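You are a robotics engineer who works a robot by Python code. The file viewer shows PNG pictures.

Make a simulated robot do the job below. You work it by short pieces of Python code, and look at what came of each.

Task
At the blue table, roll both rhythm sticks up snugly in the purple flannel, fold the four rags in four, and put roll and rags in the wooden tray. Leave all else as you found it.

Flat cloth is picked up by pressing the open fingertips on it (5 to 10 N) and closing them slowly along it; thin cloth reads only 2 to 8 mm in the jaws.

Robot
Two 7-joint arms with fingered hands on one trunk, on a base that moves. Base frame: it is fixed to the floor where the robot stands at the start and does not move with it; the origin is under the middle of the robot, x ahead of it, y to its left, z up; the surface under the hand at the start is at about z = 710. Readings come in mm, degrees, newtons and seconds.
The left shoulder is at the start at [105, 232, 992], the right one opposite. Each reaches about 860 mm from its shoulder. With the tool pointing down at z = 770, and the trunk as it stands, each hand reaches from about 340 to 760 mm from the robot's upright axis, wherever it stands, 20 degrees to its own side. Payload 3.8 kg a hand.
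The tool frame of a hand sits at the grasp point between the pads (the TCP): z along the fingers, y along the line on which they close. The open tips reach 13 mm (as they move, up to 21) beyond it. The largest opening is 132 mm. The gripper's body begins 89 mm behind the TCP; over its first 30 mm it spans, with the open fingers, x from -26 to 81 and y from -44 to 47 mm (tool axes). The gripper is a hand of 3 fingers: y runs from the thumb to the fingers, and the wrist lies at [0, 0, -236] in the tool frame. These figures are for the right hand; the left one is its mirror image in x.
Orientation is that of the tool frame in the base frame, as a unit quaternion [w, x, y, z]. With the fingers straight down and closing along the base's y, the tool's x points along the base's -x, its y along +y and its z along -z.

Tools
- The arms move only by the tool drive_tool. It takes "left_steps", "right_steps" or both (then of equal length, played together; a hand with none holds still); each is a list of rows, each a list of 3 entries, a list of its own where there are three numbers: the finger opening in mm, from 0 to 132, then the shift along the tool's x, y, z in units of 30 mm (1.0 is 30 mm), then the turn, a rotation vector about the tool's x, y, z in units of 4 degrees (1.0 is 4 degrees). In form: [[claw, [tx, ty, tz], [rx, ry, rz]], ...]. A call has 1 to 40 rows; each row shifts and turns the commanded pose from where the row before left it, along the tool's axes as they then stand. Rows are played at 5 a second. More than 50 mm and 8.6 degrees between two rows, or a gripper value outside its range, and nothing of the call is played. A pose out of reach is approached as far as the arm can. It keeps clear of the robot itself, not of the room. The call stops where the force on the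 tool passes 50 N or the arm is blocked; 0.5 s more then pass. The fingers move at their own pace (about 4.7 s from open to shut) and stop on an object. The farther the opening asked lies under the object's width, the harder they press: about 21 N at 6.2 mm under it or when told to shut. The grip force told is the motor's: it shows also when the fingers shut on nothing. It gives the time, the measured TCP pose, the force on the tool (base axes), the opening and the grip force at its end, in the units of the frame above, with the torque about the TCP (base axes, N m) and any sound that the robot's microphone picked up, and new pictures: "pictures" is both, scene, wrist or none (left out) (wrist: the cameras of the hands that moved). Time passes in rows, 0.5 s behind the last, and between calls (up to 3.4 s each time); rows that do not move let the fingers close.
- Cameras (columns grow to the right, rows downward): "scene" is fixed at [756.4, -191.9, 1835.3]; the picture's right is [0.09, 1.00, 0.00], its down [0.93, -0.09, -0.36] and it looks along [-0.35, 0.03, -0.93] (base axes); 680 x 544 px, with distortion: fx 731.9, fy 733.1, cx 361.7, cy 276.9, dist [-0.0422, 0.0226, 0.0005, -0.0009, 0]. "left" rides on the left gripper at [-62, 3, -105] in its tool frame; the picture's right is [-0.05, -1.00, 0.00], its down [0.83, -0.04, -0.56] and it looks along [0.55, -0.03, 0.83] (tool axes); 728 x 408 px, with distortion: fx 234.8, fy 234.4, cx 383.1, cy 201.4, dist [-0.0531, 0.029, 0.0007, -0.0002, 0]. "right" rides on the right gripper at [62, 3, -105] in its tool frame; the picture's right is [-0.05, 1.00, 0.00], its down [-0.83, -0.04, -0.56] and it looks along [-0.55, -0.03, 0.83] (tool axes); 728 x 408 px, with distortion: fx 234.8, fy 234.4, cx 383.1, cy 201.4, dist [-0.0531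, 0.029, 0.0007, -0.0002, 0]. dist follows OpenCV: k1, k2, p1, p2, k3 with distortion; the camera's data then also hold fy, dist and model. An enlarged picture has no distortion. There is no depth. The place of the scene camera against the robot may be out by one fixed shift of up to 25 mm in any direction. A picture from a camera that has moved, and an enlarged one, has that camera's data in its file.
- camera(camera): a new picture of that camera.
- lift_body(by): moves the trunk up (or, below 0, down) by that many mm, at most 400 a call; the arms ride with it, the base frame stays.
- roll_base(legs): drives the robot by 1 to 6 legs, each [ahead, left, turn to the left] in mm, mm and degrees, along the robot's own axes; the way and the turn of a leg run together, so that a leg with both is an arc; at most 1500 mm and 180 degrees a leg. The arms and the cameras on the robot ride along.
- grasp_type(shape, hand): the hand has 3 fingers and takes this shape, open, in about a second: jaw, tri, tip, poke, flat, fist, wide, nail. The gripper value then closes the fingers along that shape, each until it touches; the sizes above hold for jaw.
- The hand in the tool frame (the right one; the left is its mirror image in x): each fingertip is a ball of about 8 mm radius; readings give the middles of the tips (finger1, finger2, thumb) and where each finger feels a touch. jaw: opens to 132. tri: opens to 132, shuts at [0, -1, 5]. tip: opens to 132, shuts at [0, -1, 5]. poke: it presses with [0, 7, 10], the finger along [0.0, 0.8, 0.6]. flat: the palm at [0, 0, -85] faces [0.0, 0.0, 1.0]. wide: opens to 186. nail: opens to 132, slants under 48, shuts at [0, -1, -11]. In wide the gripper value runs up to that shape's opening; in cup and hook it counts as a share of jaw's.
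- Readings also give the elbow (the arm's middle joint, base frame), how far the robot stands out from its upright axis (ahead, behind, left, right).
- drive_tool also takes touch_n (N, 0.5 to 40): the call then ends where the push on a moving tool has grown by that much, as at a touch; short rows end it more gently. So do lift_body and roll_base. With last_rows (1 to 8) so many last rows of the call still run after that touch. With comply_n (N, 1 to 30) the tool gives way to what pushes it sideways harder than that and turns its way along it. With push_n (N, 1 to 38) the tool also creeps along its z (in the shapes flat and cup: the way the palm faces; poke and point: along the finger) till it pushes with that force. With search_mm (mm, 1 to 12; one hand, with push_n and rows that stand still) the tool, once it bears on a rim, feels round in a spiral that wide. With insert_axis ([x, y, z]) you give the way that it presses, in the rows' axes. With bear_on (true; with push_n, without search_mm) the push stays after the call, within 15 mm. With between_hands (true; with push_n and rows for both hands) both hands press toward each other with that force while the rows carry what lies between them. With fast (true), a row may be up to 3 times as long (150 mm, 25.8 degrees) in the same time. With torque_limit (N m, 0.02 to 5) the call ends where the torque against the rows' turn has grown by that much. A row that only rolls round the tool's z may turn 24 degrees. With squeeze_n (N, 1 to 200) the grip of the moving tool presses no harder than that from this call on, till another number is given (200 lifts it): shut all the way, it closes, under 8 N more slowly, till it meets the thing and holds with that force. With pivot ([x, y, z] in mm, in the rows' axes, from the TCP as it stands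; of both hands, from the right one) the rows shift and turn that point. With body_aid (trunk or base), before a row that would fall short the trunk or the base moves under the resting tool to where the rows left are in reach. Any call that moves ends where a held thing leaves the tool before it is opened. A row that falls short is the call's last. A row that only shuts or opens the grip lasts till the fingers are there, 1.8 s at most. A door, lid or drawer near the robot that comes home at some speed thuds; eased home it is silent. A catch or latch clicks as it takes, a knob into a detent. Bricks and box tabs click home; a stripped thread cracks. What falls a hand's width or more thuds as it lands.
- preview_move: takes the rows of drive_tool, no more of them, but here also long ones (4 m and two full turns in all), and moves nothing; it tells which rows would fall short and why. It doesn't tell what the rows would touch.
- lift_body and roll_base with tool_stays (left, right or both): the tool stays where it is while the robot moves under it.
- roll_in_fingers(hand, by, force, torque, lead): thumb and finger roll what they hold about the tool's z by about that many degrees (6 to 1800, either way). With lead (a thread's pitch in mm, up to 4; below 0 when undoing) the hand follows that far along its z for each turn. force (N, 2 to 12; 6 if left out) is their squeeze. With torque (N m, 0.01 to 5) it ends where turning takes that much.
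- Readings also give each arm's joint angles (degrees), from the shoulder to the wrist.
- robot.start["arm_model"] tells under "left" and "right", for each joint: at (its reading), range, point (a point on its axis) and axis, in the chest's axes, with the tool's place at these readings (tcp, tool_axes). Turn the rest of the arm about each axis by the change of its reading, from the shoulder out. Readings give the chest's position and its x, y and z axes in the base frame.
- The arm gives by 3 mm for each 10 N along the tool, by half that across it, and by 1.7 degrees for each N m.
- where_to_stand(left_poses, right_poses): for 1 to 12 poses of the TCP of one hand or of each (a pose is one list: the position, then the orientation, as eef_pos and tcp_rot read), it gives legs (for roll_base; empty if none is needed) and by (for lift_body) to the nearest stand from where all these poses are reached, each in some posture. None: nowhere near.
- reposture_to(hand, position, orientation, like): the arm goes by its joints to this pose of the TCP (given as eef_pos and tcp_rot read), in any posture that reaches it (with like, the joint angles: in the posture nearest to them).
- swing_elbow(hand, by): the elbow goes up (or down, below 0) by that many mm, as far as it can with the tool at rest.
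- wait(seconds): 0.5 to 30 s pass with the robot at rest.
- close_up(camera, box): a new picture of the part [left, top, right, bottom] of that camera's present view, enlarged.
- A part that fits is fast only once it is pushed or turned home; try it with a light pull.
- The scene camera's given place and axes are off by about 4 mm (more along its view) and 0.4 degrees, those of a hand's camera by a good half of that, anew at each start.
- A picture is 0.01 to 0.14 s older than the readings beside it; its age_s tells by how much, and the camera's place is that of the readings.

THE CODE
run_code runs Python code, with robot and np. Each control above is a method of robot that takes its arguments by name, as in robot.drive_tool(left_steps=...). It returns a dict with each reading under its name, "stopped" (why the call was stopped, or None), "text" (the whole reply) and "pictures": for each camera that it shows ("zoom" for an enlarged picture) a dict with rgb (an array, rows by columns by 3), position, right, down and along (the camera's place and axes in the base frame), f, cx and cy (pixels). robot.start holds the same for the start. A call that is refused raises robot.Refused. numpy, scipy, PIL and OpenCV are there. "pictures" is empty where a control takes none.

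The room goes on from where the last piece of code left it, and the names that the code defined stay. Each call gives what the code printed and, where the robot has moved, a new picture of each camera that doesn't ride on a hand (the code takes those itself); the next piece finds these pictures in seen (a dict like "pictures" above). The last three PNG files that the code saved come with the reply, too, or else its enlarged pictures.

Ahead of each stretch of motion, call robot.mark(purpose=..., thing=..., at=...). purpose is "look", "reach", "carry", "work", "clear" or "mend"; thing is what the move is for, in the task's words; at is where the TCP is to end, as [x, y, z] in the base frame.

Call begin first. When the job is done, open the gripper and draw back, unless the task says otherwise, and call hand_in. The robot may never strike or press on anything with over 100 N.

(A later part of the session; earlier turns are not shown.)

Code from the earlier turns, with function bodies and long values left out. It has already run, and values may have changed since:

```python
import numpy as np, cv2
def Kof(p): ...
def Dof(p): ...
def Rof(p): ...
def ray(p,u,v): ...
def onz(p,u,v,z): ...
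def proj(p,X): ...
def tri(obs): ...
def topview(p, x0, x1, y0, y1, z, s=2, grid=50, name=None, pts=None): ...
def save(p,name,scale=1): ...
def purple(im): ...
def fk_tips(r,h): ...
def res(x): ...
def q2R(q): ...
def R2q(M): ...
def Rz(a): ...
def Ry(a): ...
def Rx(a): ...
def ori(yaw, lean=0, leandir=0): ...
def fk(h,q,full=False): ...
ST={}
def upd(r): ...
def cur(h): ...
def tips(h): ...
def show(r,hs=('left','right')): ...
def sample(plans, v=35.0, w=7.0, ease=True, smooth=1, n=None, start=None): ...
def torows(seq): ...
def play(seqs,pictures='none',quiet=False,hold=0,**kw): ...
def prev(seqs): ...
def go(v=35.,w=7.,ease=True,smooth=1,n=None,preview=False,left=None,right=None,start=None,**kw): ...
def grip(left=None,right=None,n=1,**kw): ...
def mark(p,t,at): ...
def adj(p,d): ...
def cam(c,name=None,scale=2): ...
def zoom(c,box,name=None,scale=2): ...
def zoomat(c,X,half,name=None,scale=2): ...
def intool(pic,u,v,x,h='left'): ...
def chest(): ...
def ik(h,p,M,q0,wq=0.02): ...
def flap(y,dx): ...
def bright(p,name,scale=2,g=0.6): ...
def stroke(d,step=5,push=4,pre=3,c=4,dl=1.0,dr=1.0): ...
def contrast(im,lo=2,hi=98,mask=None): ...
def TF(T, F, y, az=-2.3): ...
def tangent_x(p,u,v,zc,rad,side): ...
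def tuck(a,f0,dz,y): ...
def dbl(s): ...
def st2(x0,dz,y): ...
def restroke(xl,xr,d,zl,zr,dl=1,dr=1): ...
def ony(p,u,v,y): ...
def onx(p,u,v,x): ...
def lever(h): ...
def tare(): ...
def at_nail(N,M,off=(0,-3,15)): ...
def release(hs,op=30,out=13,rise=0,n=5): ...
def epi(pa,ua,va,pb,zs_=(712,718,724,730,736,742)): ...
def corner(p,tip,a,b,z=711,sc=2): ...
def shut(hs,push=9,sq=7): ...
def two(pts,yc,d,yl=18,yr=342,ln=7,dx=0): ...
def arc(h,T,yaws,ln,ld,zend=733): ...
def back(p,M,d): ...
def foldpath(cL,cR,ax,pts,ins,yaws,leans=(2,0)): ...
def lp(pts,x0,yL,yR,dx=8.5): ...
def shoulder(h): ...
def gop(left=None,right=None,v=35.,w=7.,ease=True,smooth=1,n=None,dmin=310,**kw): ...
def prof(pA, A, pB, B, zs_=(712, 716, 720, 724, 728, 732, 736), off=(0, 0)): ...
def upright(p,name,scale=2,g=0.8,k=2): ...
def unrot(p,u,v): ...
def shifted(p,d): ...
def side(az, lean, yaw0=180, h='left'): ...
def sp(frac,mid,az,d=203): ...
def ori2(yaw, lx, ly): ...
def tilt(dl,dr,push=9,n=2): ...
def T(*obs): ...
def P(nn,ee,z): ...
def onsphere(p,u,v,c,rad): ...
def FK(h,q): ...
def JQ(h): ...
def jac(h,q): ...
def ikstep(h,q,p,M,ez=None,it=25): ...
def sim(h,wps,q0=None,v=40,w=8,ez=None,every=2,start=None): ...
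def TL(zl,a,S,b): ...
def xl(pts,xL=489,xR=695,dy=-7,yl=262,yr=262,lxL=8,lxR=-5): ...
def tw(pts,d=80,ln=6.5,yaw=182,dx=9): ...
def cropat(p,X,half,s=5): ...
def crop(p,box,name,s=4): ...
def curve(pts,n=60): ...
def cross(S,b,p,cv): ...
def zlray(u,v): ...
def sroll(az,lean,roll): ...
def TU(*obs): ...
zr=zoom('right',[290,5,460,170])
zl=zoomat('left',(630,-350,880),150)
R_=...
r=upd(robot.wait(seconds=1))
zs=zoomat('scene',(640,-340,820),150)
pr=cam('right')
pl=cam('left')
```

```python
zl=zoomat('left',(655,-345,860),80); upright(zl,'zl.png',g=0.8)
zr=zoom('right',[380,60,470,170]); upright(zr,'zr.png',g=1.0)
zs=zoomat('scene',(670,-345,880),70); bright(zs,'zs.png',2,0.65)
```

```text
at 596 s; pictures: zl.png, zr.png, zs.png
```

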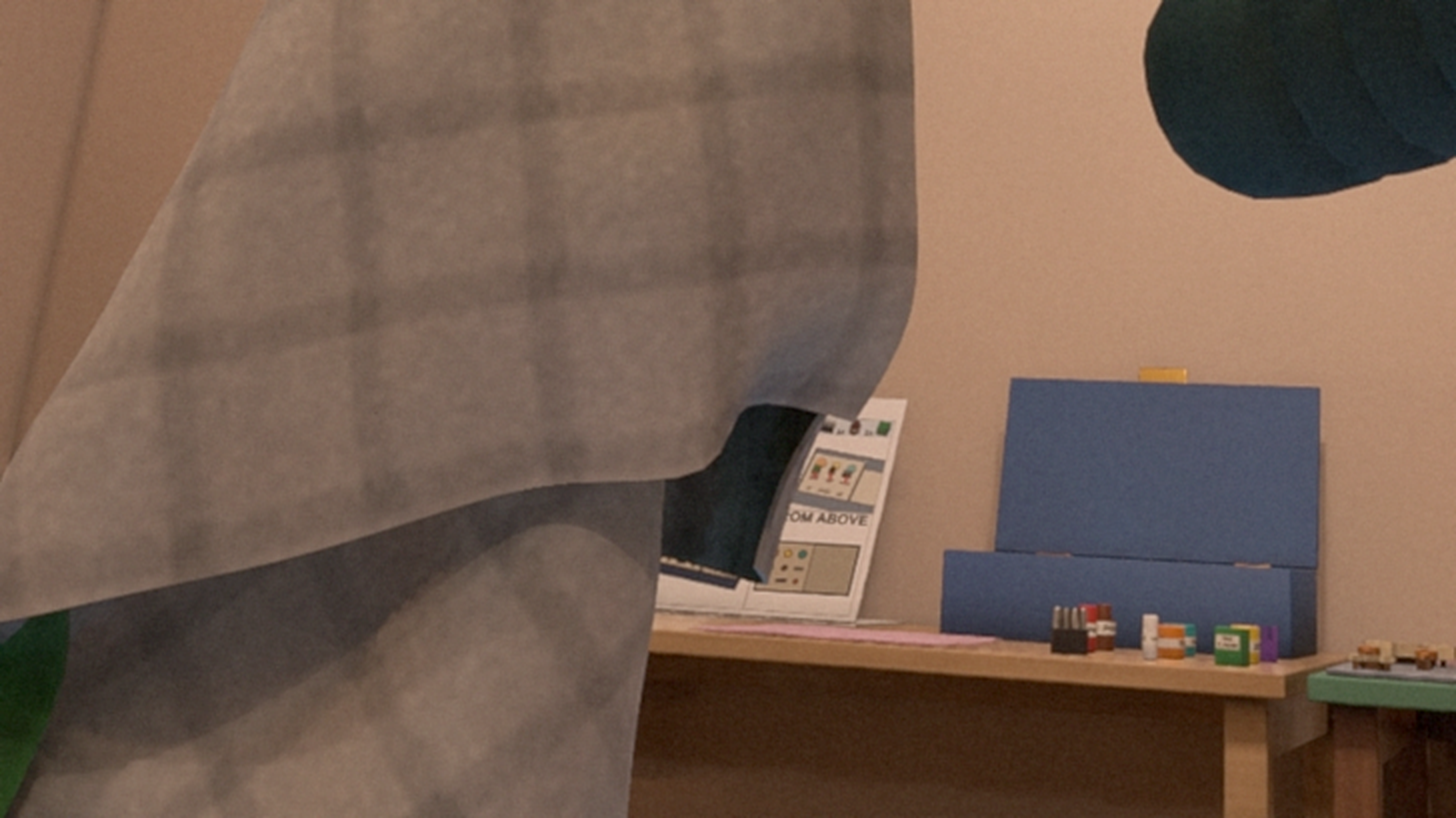

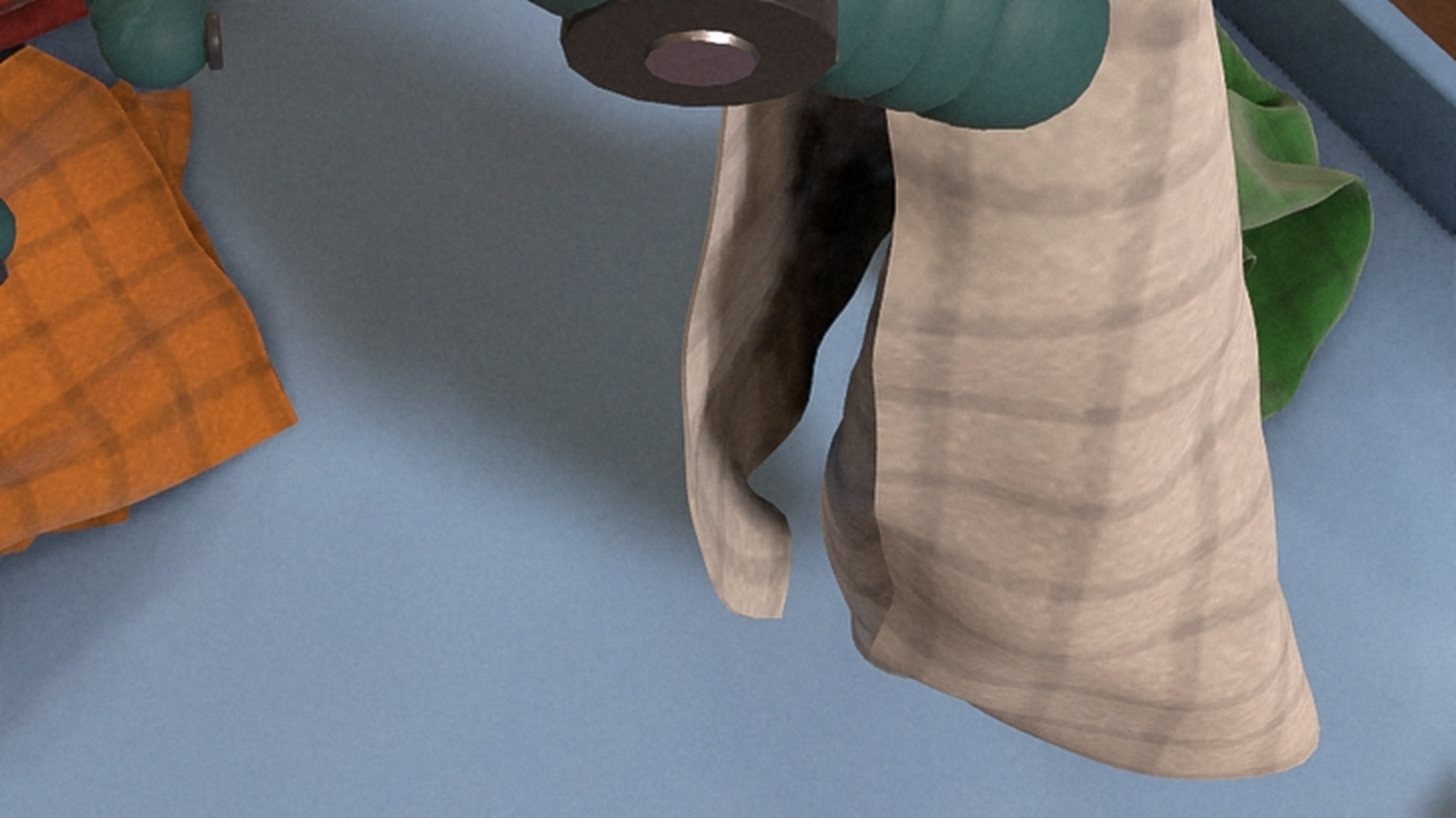

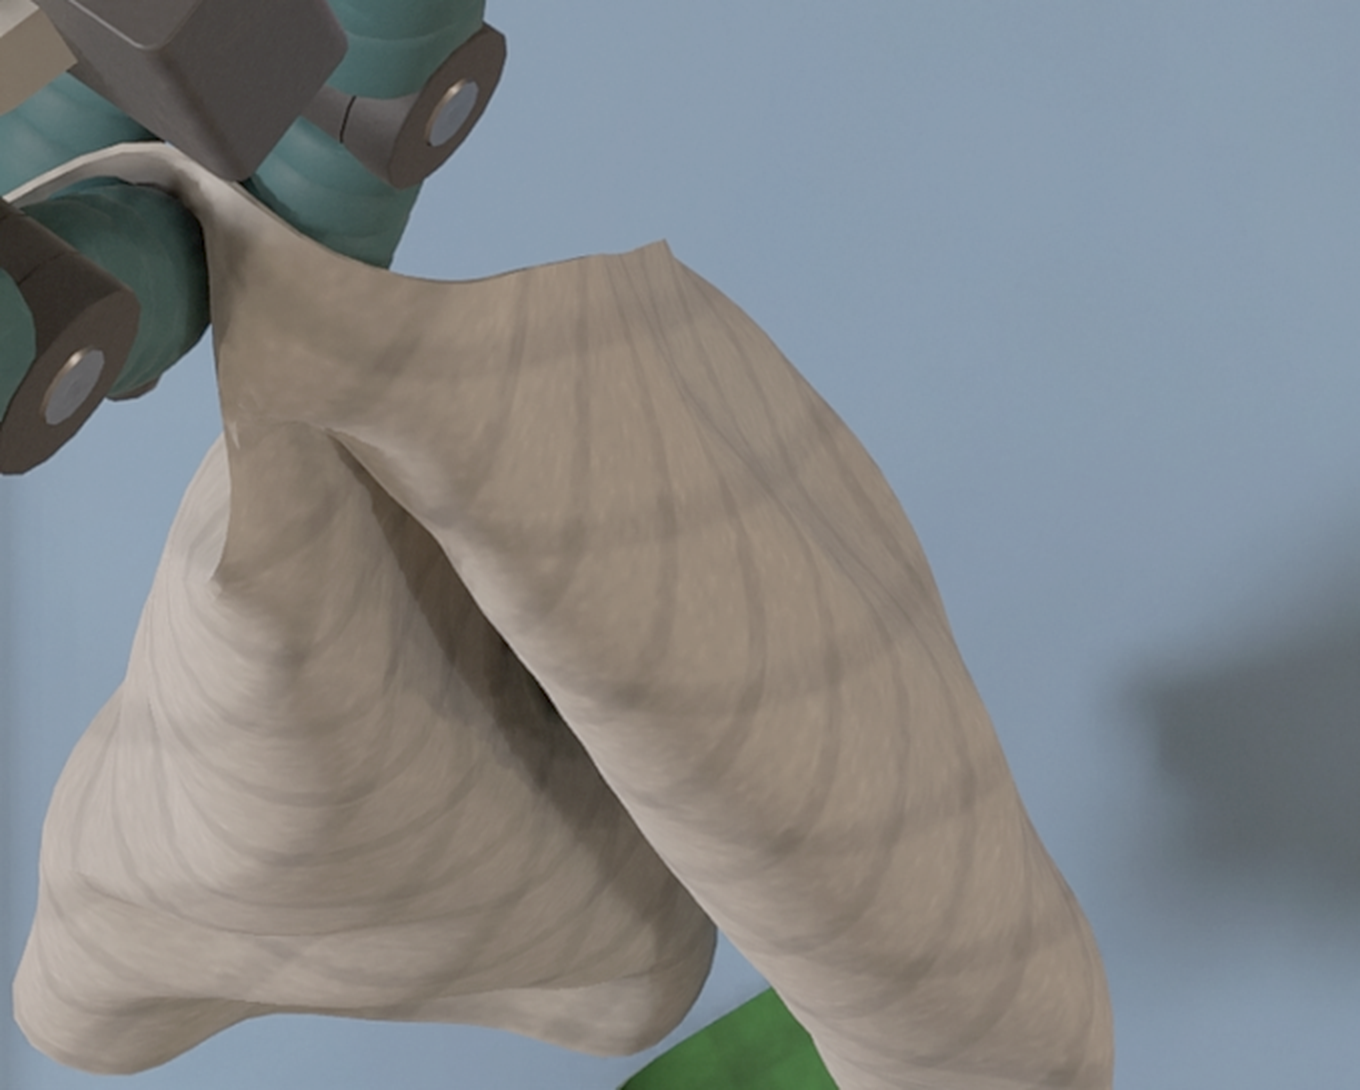

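```python
print('C0',TU((zl,852,418),(zr,780,617)),'link',TU((pl,468,607),(pr,700,470))[0])
R_=[((672,-300,1058),ori(125,15,15),0,22),((705,-190,1055),ori(105,20,35),0,22)]
L=[((610,-140,885),side(293,78),22,22),((632,-85,880),side(305,78),22,22)]
sim('right',R_,every=3); sim('left',L,every=3)
print([np.linalg.norm(np.array(p)-236*M_[:,2]-shoulder('left')).round() for p,M_,_,_ in L])
go(left=L,right=R_,preview=True)
```

```text
C0 (array([ 647.8, -361.4,  860. ]), [2.2, 2.2]) link [ 755.2 -318.3  848.4]
0 [151  64 -74  88 -71 108 100] elbow [ 466. -598. 1161.] margin 7 j 6
3 [152  59 -75  85 -72 103 114] elbow [ 478. -569. 1165.] margin 11 j 6
6 [152  51 -76  79 -73  98 126] elbow [ 492. -529. 1167.] margin 17 j 6
9 [152  44 -76  71 -74  93 137] elbow [ 501. -488. 1166.] margin 17 j 1
10 [152  42 -77  69 -74  92 139] elbow [ 502. -478. 1166.] margin 17 j 1
0 [106  82 -80 131  35   2 -40] elbow [ 427.  267. 1005.] margin 13 j 4
3 [101  91 -77 132  36   5 -41] elbow [ 384.  294. 1014.] margin 11 j 4
6 [ 79  99 -57 134  48   5 -53] elbow [ 334.  316. 1015.] margin 10 j 4
8 [ 49  98 -25 133  58   0 -62] elbow [309. 327. 991.] margin 10 j 4
[np.float64(341.0), np.float64(329.0)]
preview: every row is in reach
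left fingertips at the last pose, as now bent (base frame): [[618.0, -98.0, 867.0], [621.0, -102.0, 891.0], [652.0, -76.0, 879.0]]
right fingertips at the last pose, as now bent (base frame): [[694.0, -190.0, 1048.0], [716.0, -180.0, 1054.0], [707.0, -194.0, 1051.0]]
at 596 s; pictures: scene
```

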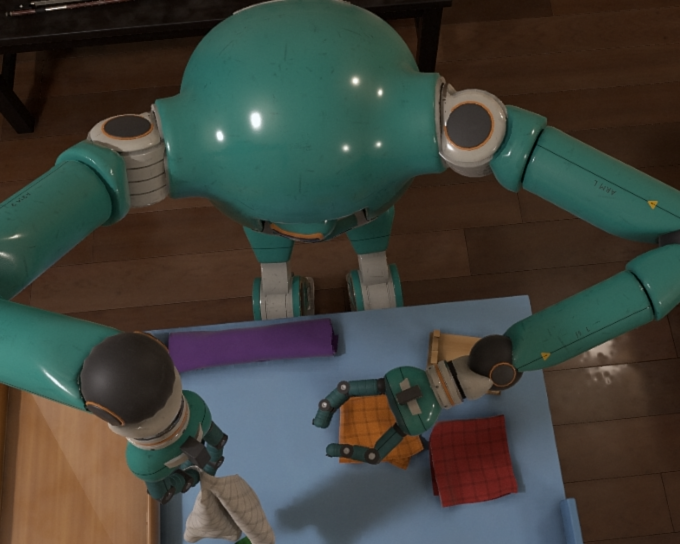

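```python
L=[((615,-150,880),side(291,88),22,22),((645,-95,878),side(302,90),22,22)]
sim('left',L,every=2)
print([np.linalg.norm(np.array(p)-236*M_[:,2]-shoulder('left')).round() for p,M_,_,_ in L])
```

```text
0 [106  82 -80 131  35   2 -40] elbow [ 427.  267. 1005.] margin 13 j 4
2 [ 92  86 -69 130  35   6 -44] elbow [400. 286. 983.] margin 13 j 4
4 [ 75  88 -55 128  39  12 -50] elbow [368. 304. 962.] margin 15 j 4
6 [ 61  89 -42 128  47  13 -59] elbow [341. 316. 951.] margin 16 j 4
8 [ 50  88 -31 127  53  12 -66] elbow [322. 322. 939.] margin 17 j 4
[np.float64(360.0), np.float64(360.0)]
at 596 s; pictures: none, as the robot has not moved
```

```python
mark('reach','white rag',L[-1][0])
r=gop(left=L,right=R_,w=5)
r=upd(robot.wait(seconds=1))
zs=zoomat('scene',(680,-170,860),110); bright(zs,'zs.png',2,0.65)
pr=cam('right'); upright(pr,'r_now.png',g=1.0)
pl=cam('left'); upright(pl,'l_now.png')
print(ST['left_elbow'],ST['right_elbow'])
```

```text
t 598.3 stopped: None
  left [645.4 -95.2 877.7] yaw -148.2 z [ 0.53 -0.85 -0.  ] F [0.5, -0.8, -0.2] gap 21.8 gf 0.1 q [50, 88, -31, 127, 50, 11, -64]
  right [ 704.3 -189.2 1055.3] yaw 106.4 z [ 0.28  0.2  -0.94] F [-0.1, -0.5, 0.0] gap 0.0 gf 8.4 q [153, 42, -77, 70, -73, 92, 139]
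  | left joints allow a turn about the tool's z of: [220.0, -260.0]
  | right joints allow a turn about the tool's z of: [30.0, -310.0]
  | stops so far: 2
[322.0, 321.0, 937.9] [501.0, -480.1, 1166.0]
at 599 s; pictures: scene, zs.png, r_now.png, l_now.png
```

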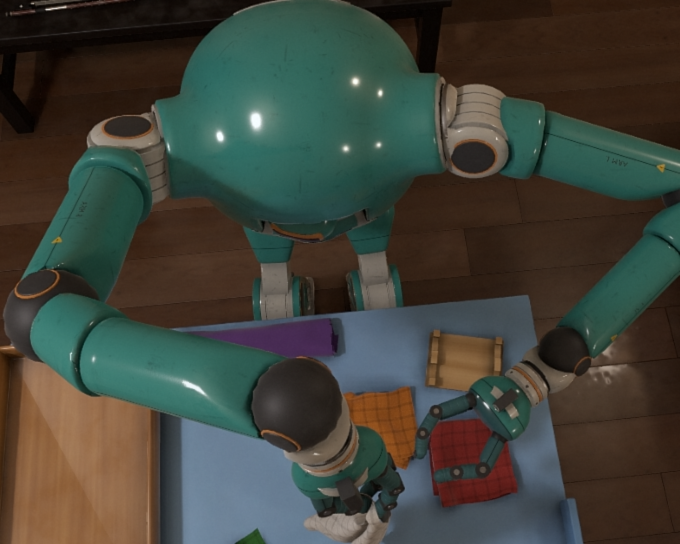

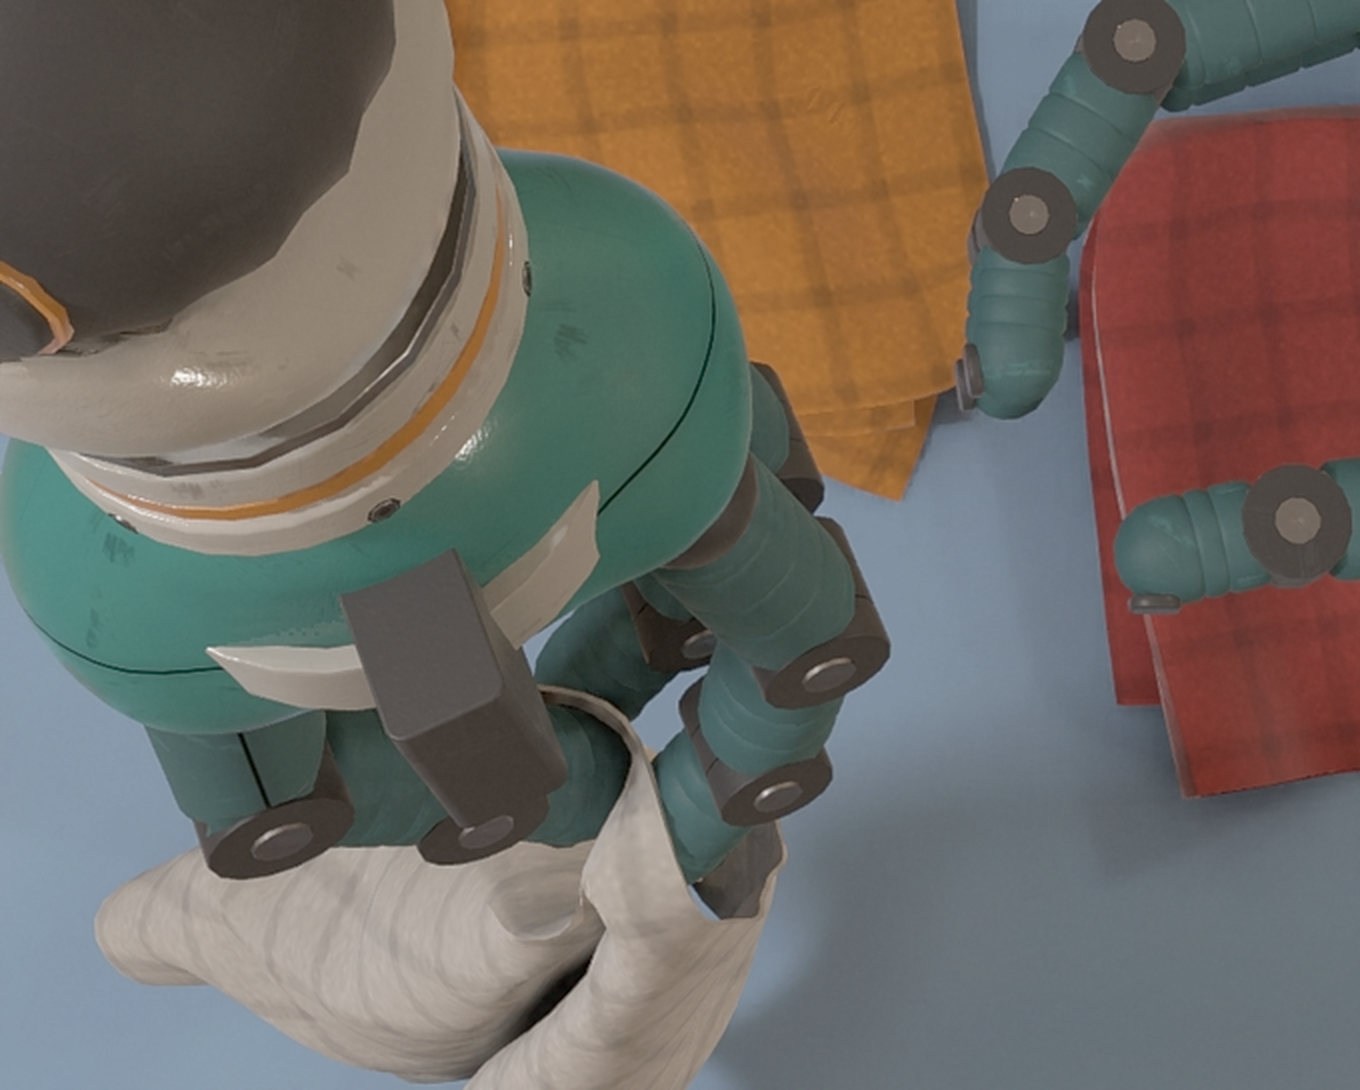

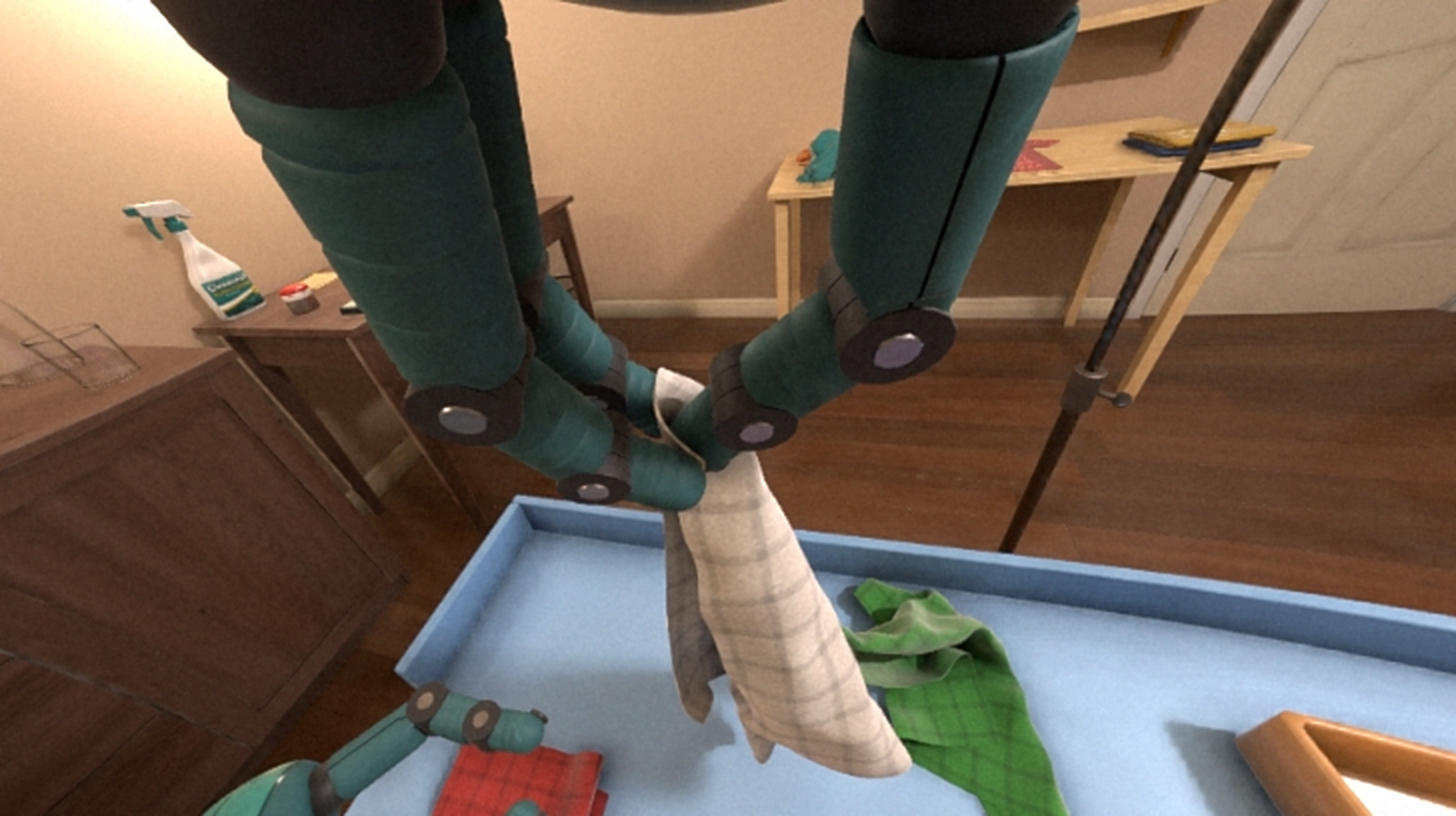

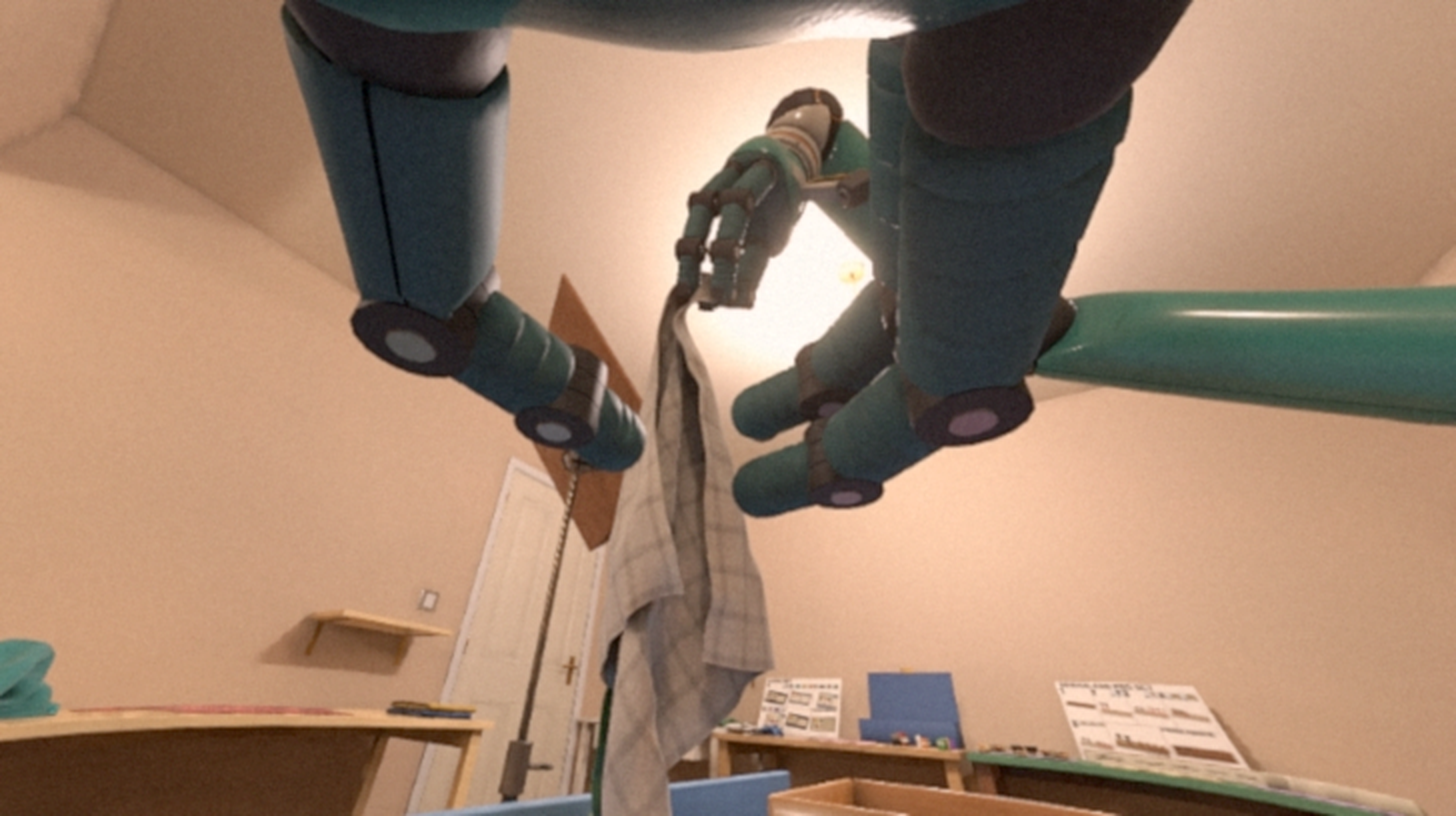

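```python
zl=zoomat('left',(690,-170,865),70); upright(zl,'zl.png',g=0.7)
zr=zoom('right',[335,25,425,125]); upright(zr,'zr.png',g=0.8)
```

```text
at 599 s; pictures: zl.png, zr.png
```

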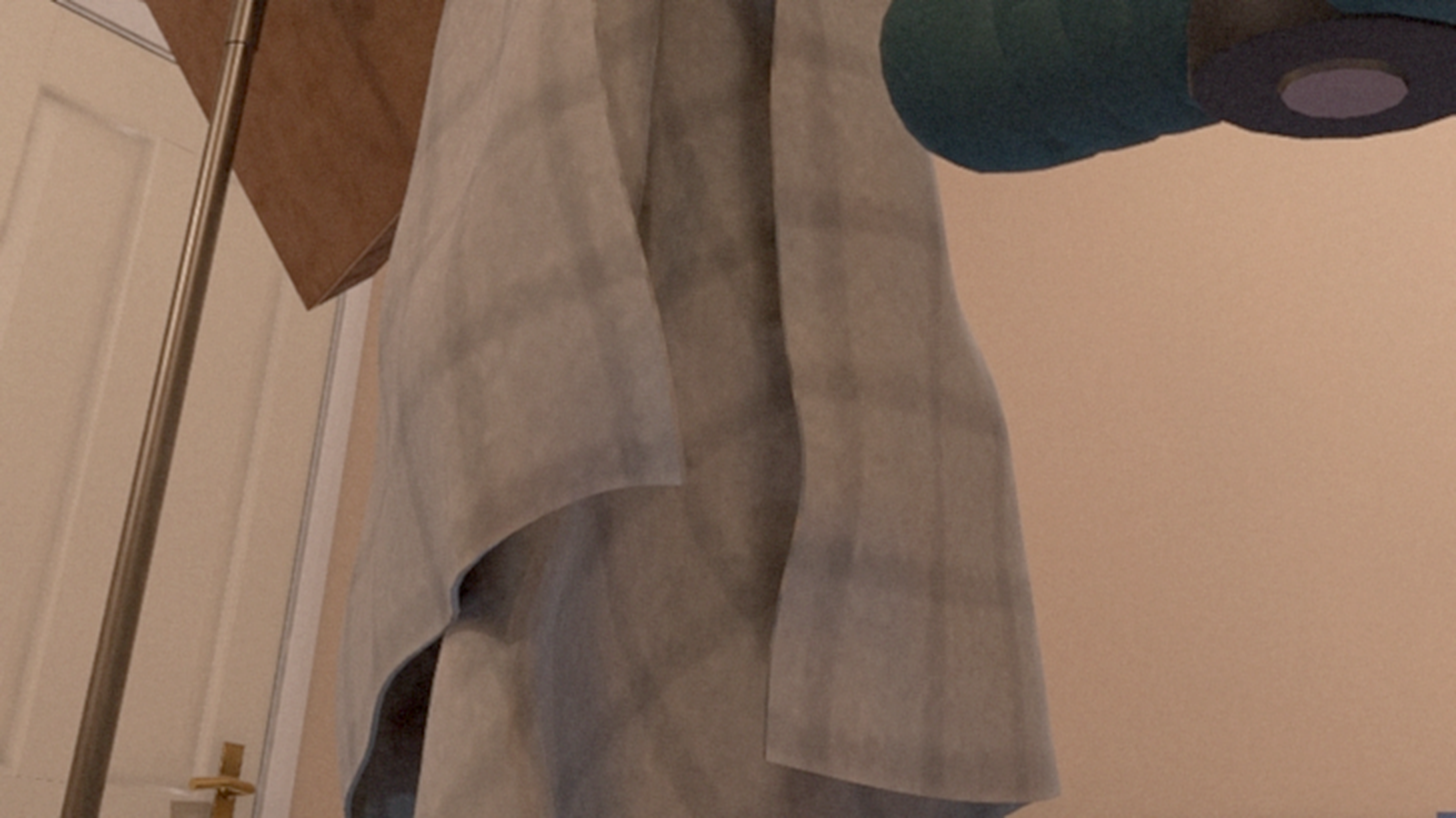

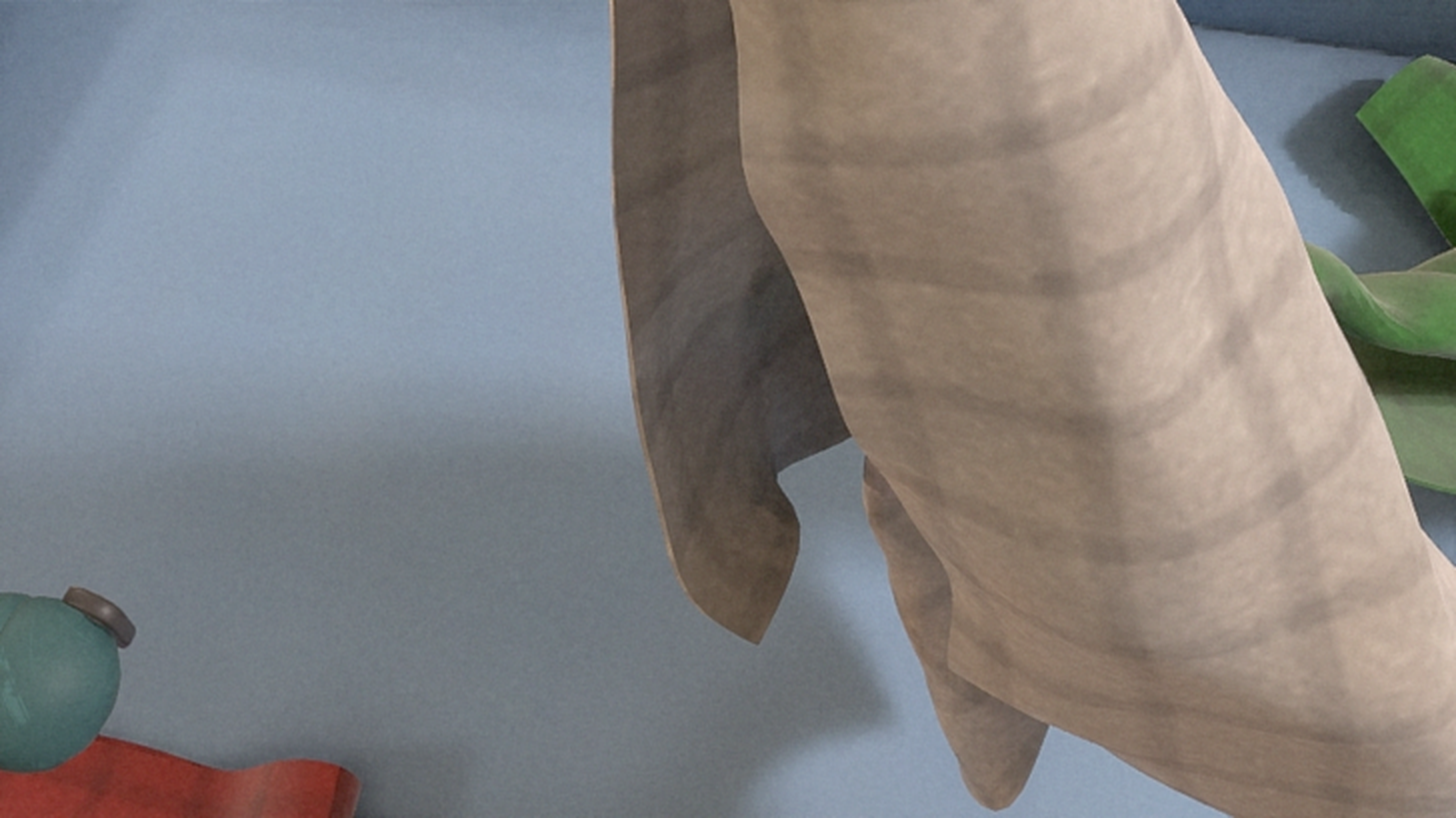

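```python
zrS=shifted(zr,(-6,8,0))
print('C0',TU((zl,682,485),(zrS,757,644)))
print('bottom edge',TU((zl,458,578),(zrS,799,527)))
print('side edge',TU((zl,645,255),(zrS,668,548)),TU((zl,596,50),(zrS,638,410)))
print('C3',TU((zl,766,760),(zrS,948,668)))
zl_a=zl
```

```text
C0 (array([ 691.5, -162.8,  856.4]), [2.0, 2.0])
bottom edge (array([ 712.1, -161.7,  847.6]), [1.3, 1.3])
side edge (array([ 692.9, -154.2,  876.6]), [3.1, 3.1]) (array([ 699.8, -152.4,  899.1]), [3.1, 3.1])
C3 (array([ 697.6, -186.5,  836.8]), [4.0, 4.0])
at 599 s; pictures: none, as the robot has not moved
```

```python
MLp=side(333,90); tgt=np.array([703.5,-158.5,865]); pre=tgt-34*MLp[:,2]
L=[(pre,MLp,22,18)]
sim('left',L,every=2)
mark('reach','white rag',tgt)
r=gop(left=L,w=5,squeeze_n=8)
zl=zoomat('left',tgt,60); upright(zl,'zl.png',g=0.7)
zr=zoom('right',[335,25,455,125]); upright(zr,'zr.png',g=0.8)
print(ST['left_elbow'])
```

```text
0 [ 51  89 -31 127  50  12 -63] elbow [323. 321. 939.] margin 17 j 4
2 [ 39  58  -9 133  44 -21 -73] elbow [301. 269. 784.] margin 10 j 4
4 [ 41  31 -11 138  14 -45 -70] elbow [298. 152. 686.] margin 5 j 4
5 [ 42  25 -12 138   6 -48 -71] elbow [296. 122. 673.] margin 5 j 4
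NOT PLAYED: wrist near shoulder left [361. 354. 341. 330. 320. 312. 307. 305. 305.]
Traceback (most recent call last):
  File "code307", line 5, in <module>
    r=gop(left=L,w=5,squeeze_n=8)
  File "code136", line 9, in gop
    if d[1:].min()<min(dmin,d[0]-0.5): print('NOT PLAYED: wrist near shoulder',h,d.round()); raise SystemExit
                                                                                             ^^^^^^^^^^^^^^^^
SystemExit
at 599 s; pictures: none, as the robot has not moved
```

```python
MLp=side(328,88); tgt=np.array([727,-153,865.]); pre=tgt-36*MLp[:,2]
q0=JQ('left')
for qi in ([130,75,-95,130,-60,-30,60],[120,80,-90,130,110,30,-110],[120,80,-90,130,-70,30,70]):
    q=np.array(qi,float)
    for _ in range(8): q,el=ikstep('left',q,pre,MLp,ez=1040)
    print(q.round(),el.round())
q=q0.copy()
for ez in (960,990,1020,1050):
    for _ in range(3): q,el=ikstep('left',q,*cur('left'),ez=ez)
    print(q.round(),el.round())
sim('left',[(pre,MLp,22,18),(tgt,MLp,22,18)],q0=q,every=1)
```

```text
[ 125.   77. -116.  135.  -35.  -59.   37.] [ 453.  237. 1040.]
[ 125.   77. -116.  135.  145.   59. -143.] [ 453.  237. 1040.]
[ 125.   77. -116.  135. -215.   59.  217.] [ 453.  237. 1040.]
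[ 57.  92. -40. 127.  62.  15. -74.] [329. 320. 960.]
[ 73.  96. -60. 128.  72.  21. -82.] [340. 316. 990.]
[ 98.  98. -89. 128.  77.  27. -87.] [ 352.  308. 1020.]
[ 125.   96. -120.  128.   80.   34.  -89.] [ 367.  296. 1050.]
0 [ 125   96 -120  128   80   34  -89] elbow [ 367.  296. 1050.] margin 16 j 4
1 [ 124   94 -119  129   91   34 -100] elbow [ 375.  292. 1048.] margin 14 j 4
2 [ 124   91 -119  132  112   38 -118] elbow [ 392.  283. 1047.] margin 11 j 4
3 [ 126   85 -119  134  129   46 -132] elbow [ 417.  266. 1047.] margin 9 j 4
4 [ 127   79 -119  135  141   56 -140] elbow [ 445.  243. 1046.] margin 8 j 4
5 [ 127   75 -118  133  146   60 -142] elbow [ 461.  227. 1045.] margin 10 j 4
6 [ 127   73 -118  131  147   59 -141] elbow [ 470.  218. 1045.] margin 13 j 4
7 [ 127   72 -117  129  147   58 -141] elbow [ 475.  212. 1045.] margin 15 j 4
at 599 s; pictures: none, as the robot has not moved
```

```python
pre2=np.array([690,-118,875.]); MLp=side(324,88)
q=np.array([125,77,-116,135,-35,-59,37.])
for _ in range(8): q,el=ikstep('left',q,pre2,MLp,ez=1040)
print(q.round(),el.round())
for f in np.linspace(0,1,9):
    o=FK('left',q0*(1-f)+q*f); camp=o[0]+o[1]@np.array([-81,0,-105]); print(round(f,2),o[0].round(),o[1][:,2].round(2),'cam',camp.round(),'elbow',o[2][3].round(),'wrist',o[2][5].round())
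qL_pre=q
```

```text
[ 123.   84. -113.  136.  -41.  -50.   39.] [ 422.  264. 1040.]
0.0 [645. -95. 879.] [ 0.53 -0.85 -0.  ] cam [589.  -6. 798.] elbow [322. 321. 938.] wrist [521. 105. 879.]
0.12 [ 639. -116.  840.] [ 0.5  -0.85 -0.15] cam [578. -17. 775.] elbow [341. 315. 942.] wrist [521.  86. 875.]
0.25 [ 640. -126.  809.] [ 0.5  -0.82 -0.27] cam [571. -23. 759.] elbow [358. 308. 948.] wrist [521.  68. 873.]
0.38 [ 646. -128.  788.] [ 0.54 -0.76 -0.36] cam [570. -26. 749.] elbow [374. 300. 957.] wrist [519.  53. 872.]
0.5 [ 657. -126.  780.] [ 0.6  -0.7  -0.39] cam [573. -29. 746.] elbow [389. 293. 969.] wrist [516.  40. 872.]
0.62 [ 671. -121.  786.] [ 0.67 -0.64 -0.37] cam [580. -32. 749.] elbow [402. 285. 984.] wrist [513.  30. 873.]
0.75 [ 684. -118.  805.] [ 0.74 -0.6  -0.3 ] cam [589. -37. 759.] elbow [ 411.  278. 1001.] wrist [508.  24. 876.]
0.88 [ 691. -117.  836.] [ 0.79 -0.58 -0.18] cam [598. -45. 775.] elbow [ 419.  270. 1020.] wrist [504.  21. 879.]
1.0 [ 690. -118.  875.] [ 0.81 -0.59 -0.03] cam [603. -55. 798.] elbow [ 422.  264. 1040.] wrist [499.  21. 883.]
at 599 s; pictures: none, as the robot has not moved
```

```python
for pre2,ln in (((692,-108,900),66),((692,-112,910),72)):
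    pre2=np.array(pre2,float); MLp=side(320,ln)
    q=np.array([125,77,-116,135,-35,-59,37.])
    for _ in range(8): q,el=ikstep('left',q,pre2,MLp,ez=1060)
    print(q.round(),el.round())
    for f in np.linspace(0,1,7):
        o=FK('left',q0*(1-f)+q*f); camp=o[0]+o[1]@np.array([-81,0,-105]); print(round(f,2),o[0].round(),o[1][:,2].round(2),'cam',camp.round(),'elbow',o[2][3].round())
```

```text
[124.  93. -91. 134.  34. -27. -19.] [ 383.  285. 1060.]
0.0 [645. -95. 879.] [ 0.53 -0.85 -0.  ] cam [589.  -6. 798.] elbow [322. 321. 938.]
0.17 [ 647. -118.  873.] [ 0.5  -0.86 -0.1 ] cam [587. -22. 803.] elbow [344. 314. 953.]
0.33 [ 651. -131.  869.] [ 0.5  -0.84 -0.2 ] cam [586. -32. 810.] elbow [362. 307. 971.]
0.5 [ 658. -136.  869.] [ 0.52 -0.81 -0.28] cam [587. -35. 820.] elbow [375. 300. 992.]
0.67 [ 668. -133.  873.] [ 0.56 -0.75 -0.35] cam [588. -35. 834.] elbow [ 382.  294. 1014.]
0.83 [ 679. -124.  883.] [ 0.63 -0.67 -0.39] cam [590. -31. 850.] elbow [ 385.  289. 1038.]
1.0 [ 692. -108.  900.] [ 0.7  -0.59 -0.41] cam [593. -25. 869.] elbow [ 383.  285. 1060.]
[125.  93. -94. 135.  14. -26.  -2.] [ 381.  286. 1060.]
0.0 [645. -95. 879.] [ 0.53 -0.85 -0.  ] cam [589.  -6. 798.] elbow [322. 321. 938.]
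0.17 [ 643. -120.  869.] [ 0.49 -0.86 -0.11] cam [585. -23. 800.] elbow [344. 314. 953.]
0.33 [ 646. -133.  863.] [ 0.49 -0.85 -0.2 ] cam [582. -32. 805.] elbow [362. 307. 971.]
0.5 [ 653. -138.  863.] [ 0.52 -0.81 -0.28] cam [583. -36. 814.] elbow [374. 300. 992.]
0.67 [ 664. -134.  870.] [ 0.57 -0.75 -0.33] cam [586. -36. 827.] elbow [ 382.  295. 1015.]
0.83 [ 678. -125.  885.] [ 0.65 -0.68 -0.34] cam [591. -34. 844.] elbow [ 384.  290. 1038.]
1.0 [ 692. -112.  910.] [ 0.73 -0.61 -0.31] cam [596. -32. 865.] elbow [ 381.  286. 1060.]
at 599 s; pictures: none, as the robot has not moved
```

```python
mark('reach','white rag',(692,-112,905))
r=gop(right=[((733,-186,1055),ori(104,24,35),0,15)])
r=upd(robot.reposture_to(hand='left',position=[692,-112,905],orientation=R2q(side(320,72)),like=q.tolist())); show(r,['left']); print(ST['left_elbow'])
zl=zoomat('left',(720,-160,865),70); upright(zl,'zl.png',g=0.7)
zr=zoom('right',[335,15,455,125]); upright(zr,'zr.png',g=0.8)
```

```text
t 600.4 stopped: None
  right [ 733.2 -185.8 1055.6] yaw 105.3 z [ 0.33  0.23 -0.92] F [-0.4, -0.6, 0.2] gap 0.0 gf 8.4 q [152, 41, -78, 66, -76, 88, 137]
  | right joints allow a turn about the tool's z of: [30.0, -310.0]
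  | stops so far: 2
t 603.5 stopped: None
  left [ 692.6 -112.4  905.4] yaw -130.1 z [ 0.73 -0.61 -0.31] F [0.2, -0.5, 0.2] gap 21.8 gf 0.0 q [124, 93, -95, 135, 12, -26, 0]
  | stops so far: 2
[382.9, 285.0, 1060.0]
at 604 s; pictures: scene, zl.png, zr.png
```

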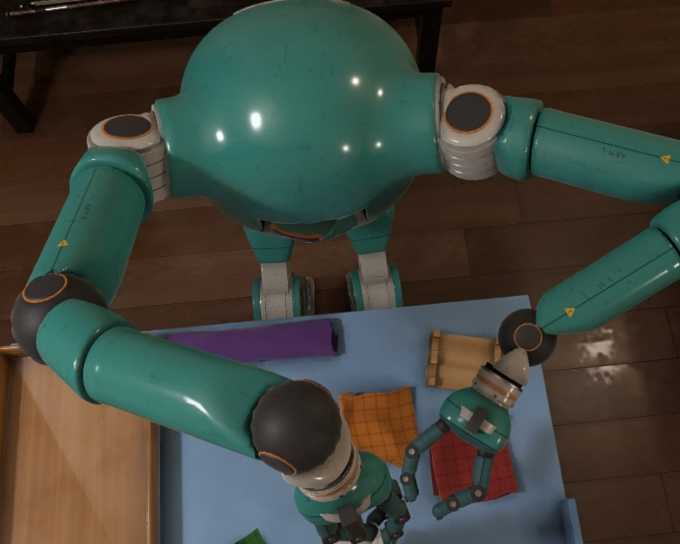

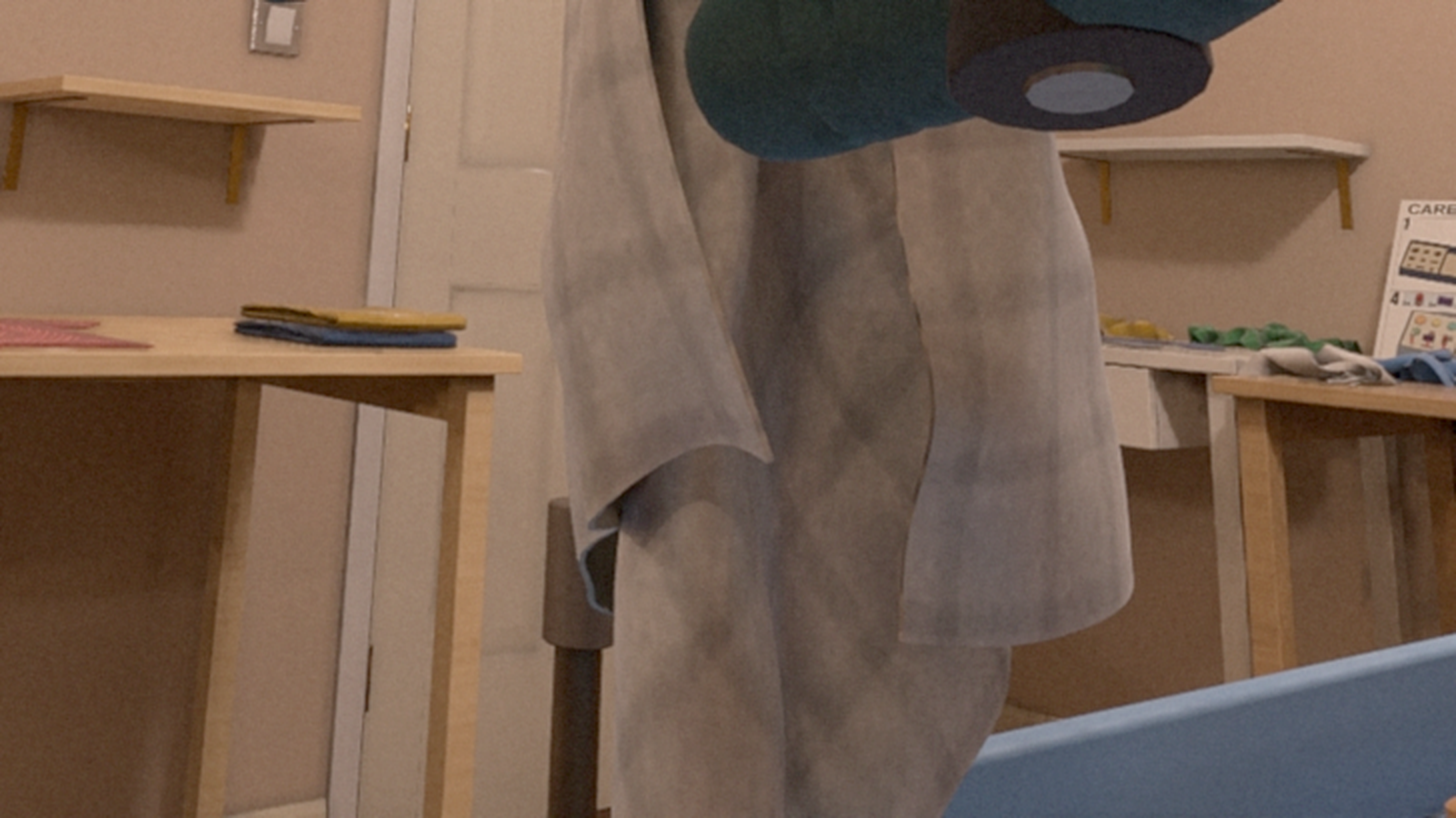

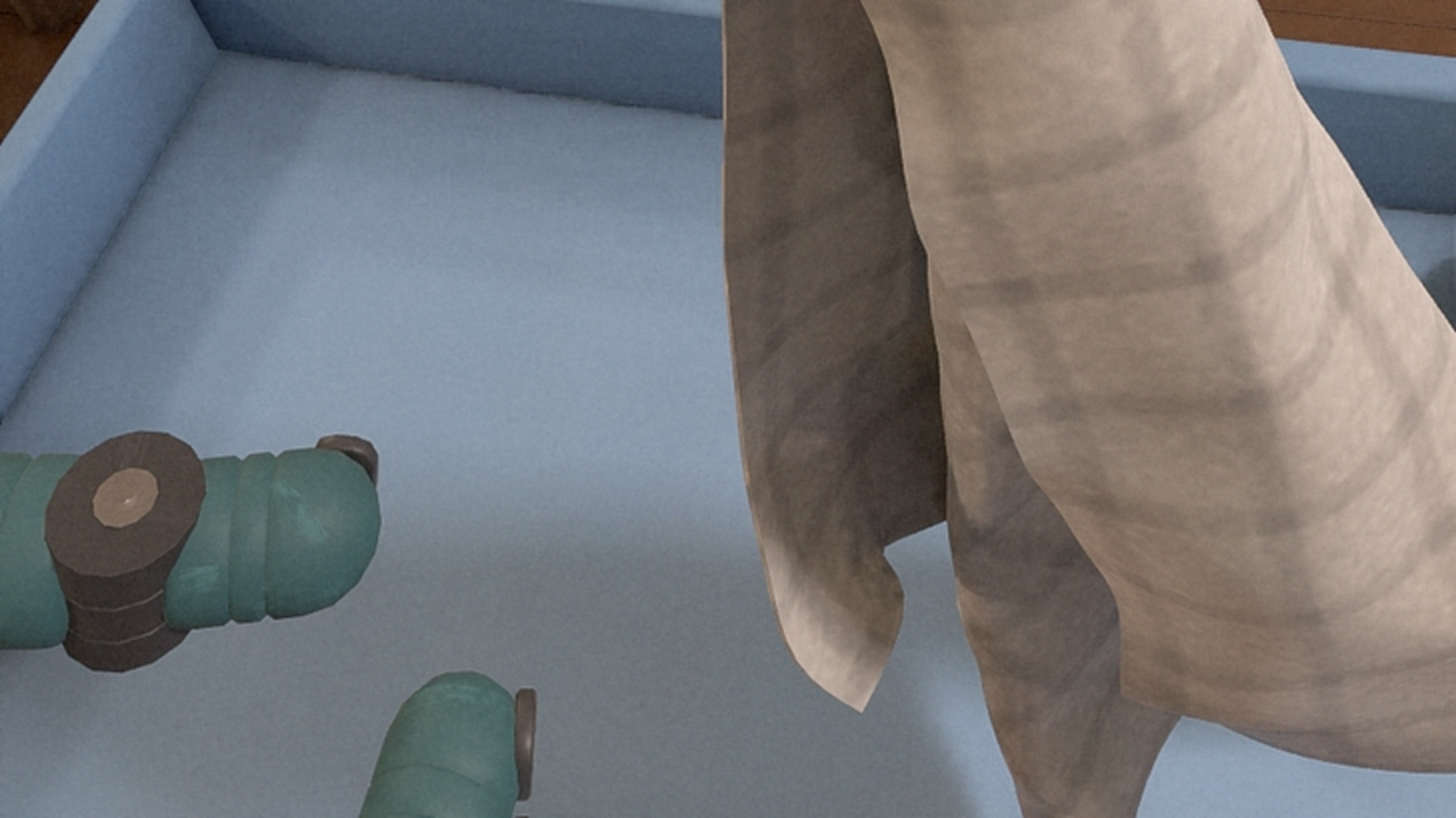

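```python
th=tips('left')[2]; Xs=onz(zr,*unrot(zr,300,530),th[2]); off=th-Xs; print('off',off)
zrS=shifted(zr,off)
C0,e=TU((zl,771,461),(zrS,863,712)); print('C0',C0,e)
print('bottom edge',TU((zl,622,497),(zrS,903,600)))
print('side edge',TU((zl,705,250),(zrS,780,620)))
print('C3',TU((zl,901,641),(zrS,1123,693)))
MLp=side(330,84); tgt=C0+np.array([11.5,4,9]); print(tgt)
L=[(tgt-26*MLp[:,2]+[0,0,2],MLp,22,14),(tgt,MLp,22,10)]
sim('left',L,every=2)
```

```text
off [-7.27431136 -3.53525825  0.        ]
C0 [ 716.1 -165.3  858.7] [1.1, 1.1]
bottom edge (array([ 734.5, -165.3,  851.8]), [3.5, 3.5])
side edge (array([ 718. , -156.8,  878.5]), [0.7, 0.7])
C3 (array([ 729.6, -199.2,  837.3]), [0.6, 0.6])
[ 727.6 -161.3  867.7]
0 [124  93 -95 135  12 -26   0] elbow [ 383.  285. 1060.] margin 9 j 4
2 [116  88 -90 136  -2 -37  10] elbow [ 407.  276. 1037.] margin 7 j 4
4 [108  80 -88 136 -15 -51  16] elbow [ 439.  256. 1001.] margin 7 j 4
6 [107  75 -88 133 -17 -54  16] elbow [456. 242. 987.] margin 11 j 4
8 [107  73 -88 130 -17 -53  16] elbow [463. 234. 984.] margin 13 j 4
at 604 s; pictures: none, as the robot has not moved
```

```python
MLp=side(328,84); tgt=np.array([729,-160.5,868]); mark('reach','white rag',tgt)
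r=gop(left=[(tgt-22*MLp[:,2]+[0,0,1],MLp,22,14)],w=5)
print(ST['left_elbow'])
zl=zoomat('left',tgt,50); upright(zl,'zl.png',g=0.7)
zr=zoom('right',[335,5,425,85]); upright(zr,'zr.png',g=0.8)
```

```text
t 605.1 stopped: None
  left [ 709.6 -148.1  871.9] yaw -121.9 z [ 0.84 -0.53 -0.1 ] F [0.3, -0.6, 0.0] gap 21.8 gf 0.0 q [105, 78, -86, 134, -19, -51, 17]
  | left joints allow a turn about the tool's z of: [230.0, -300.0]
  | stops so far: 2
[443.9, 253.0, 987.2]
at 605 s; pictures: scene, zl.png, zr.png
```

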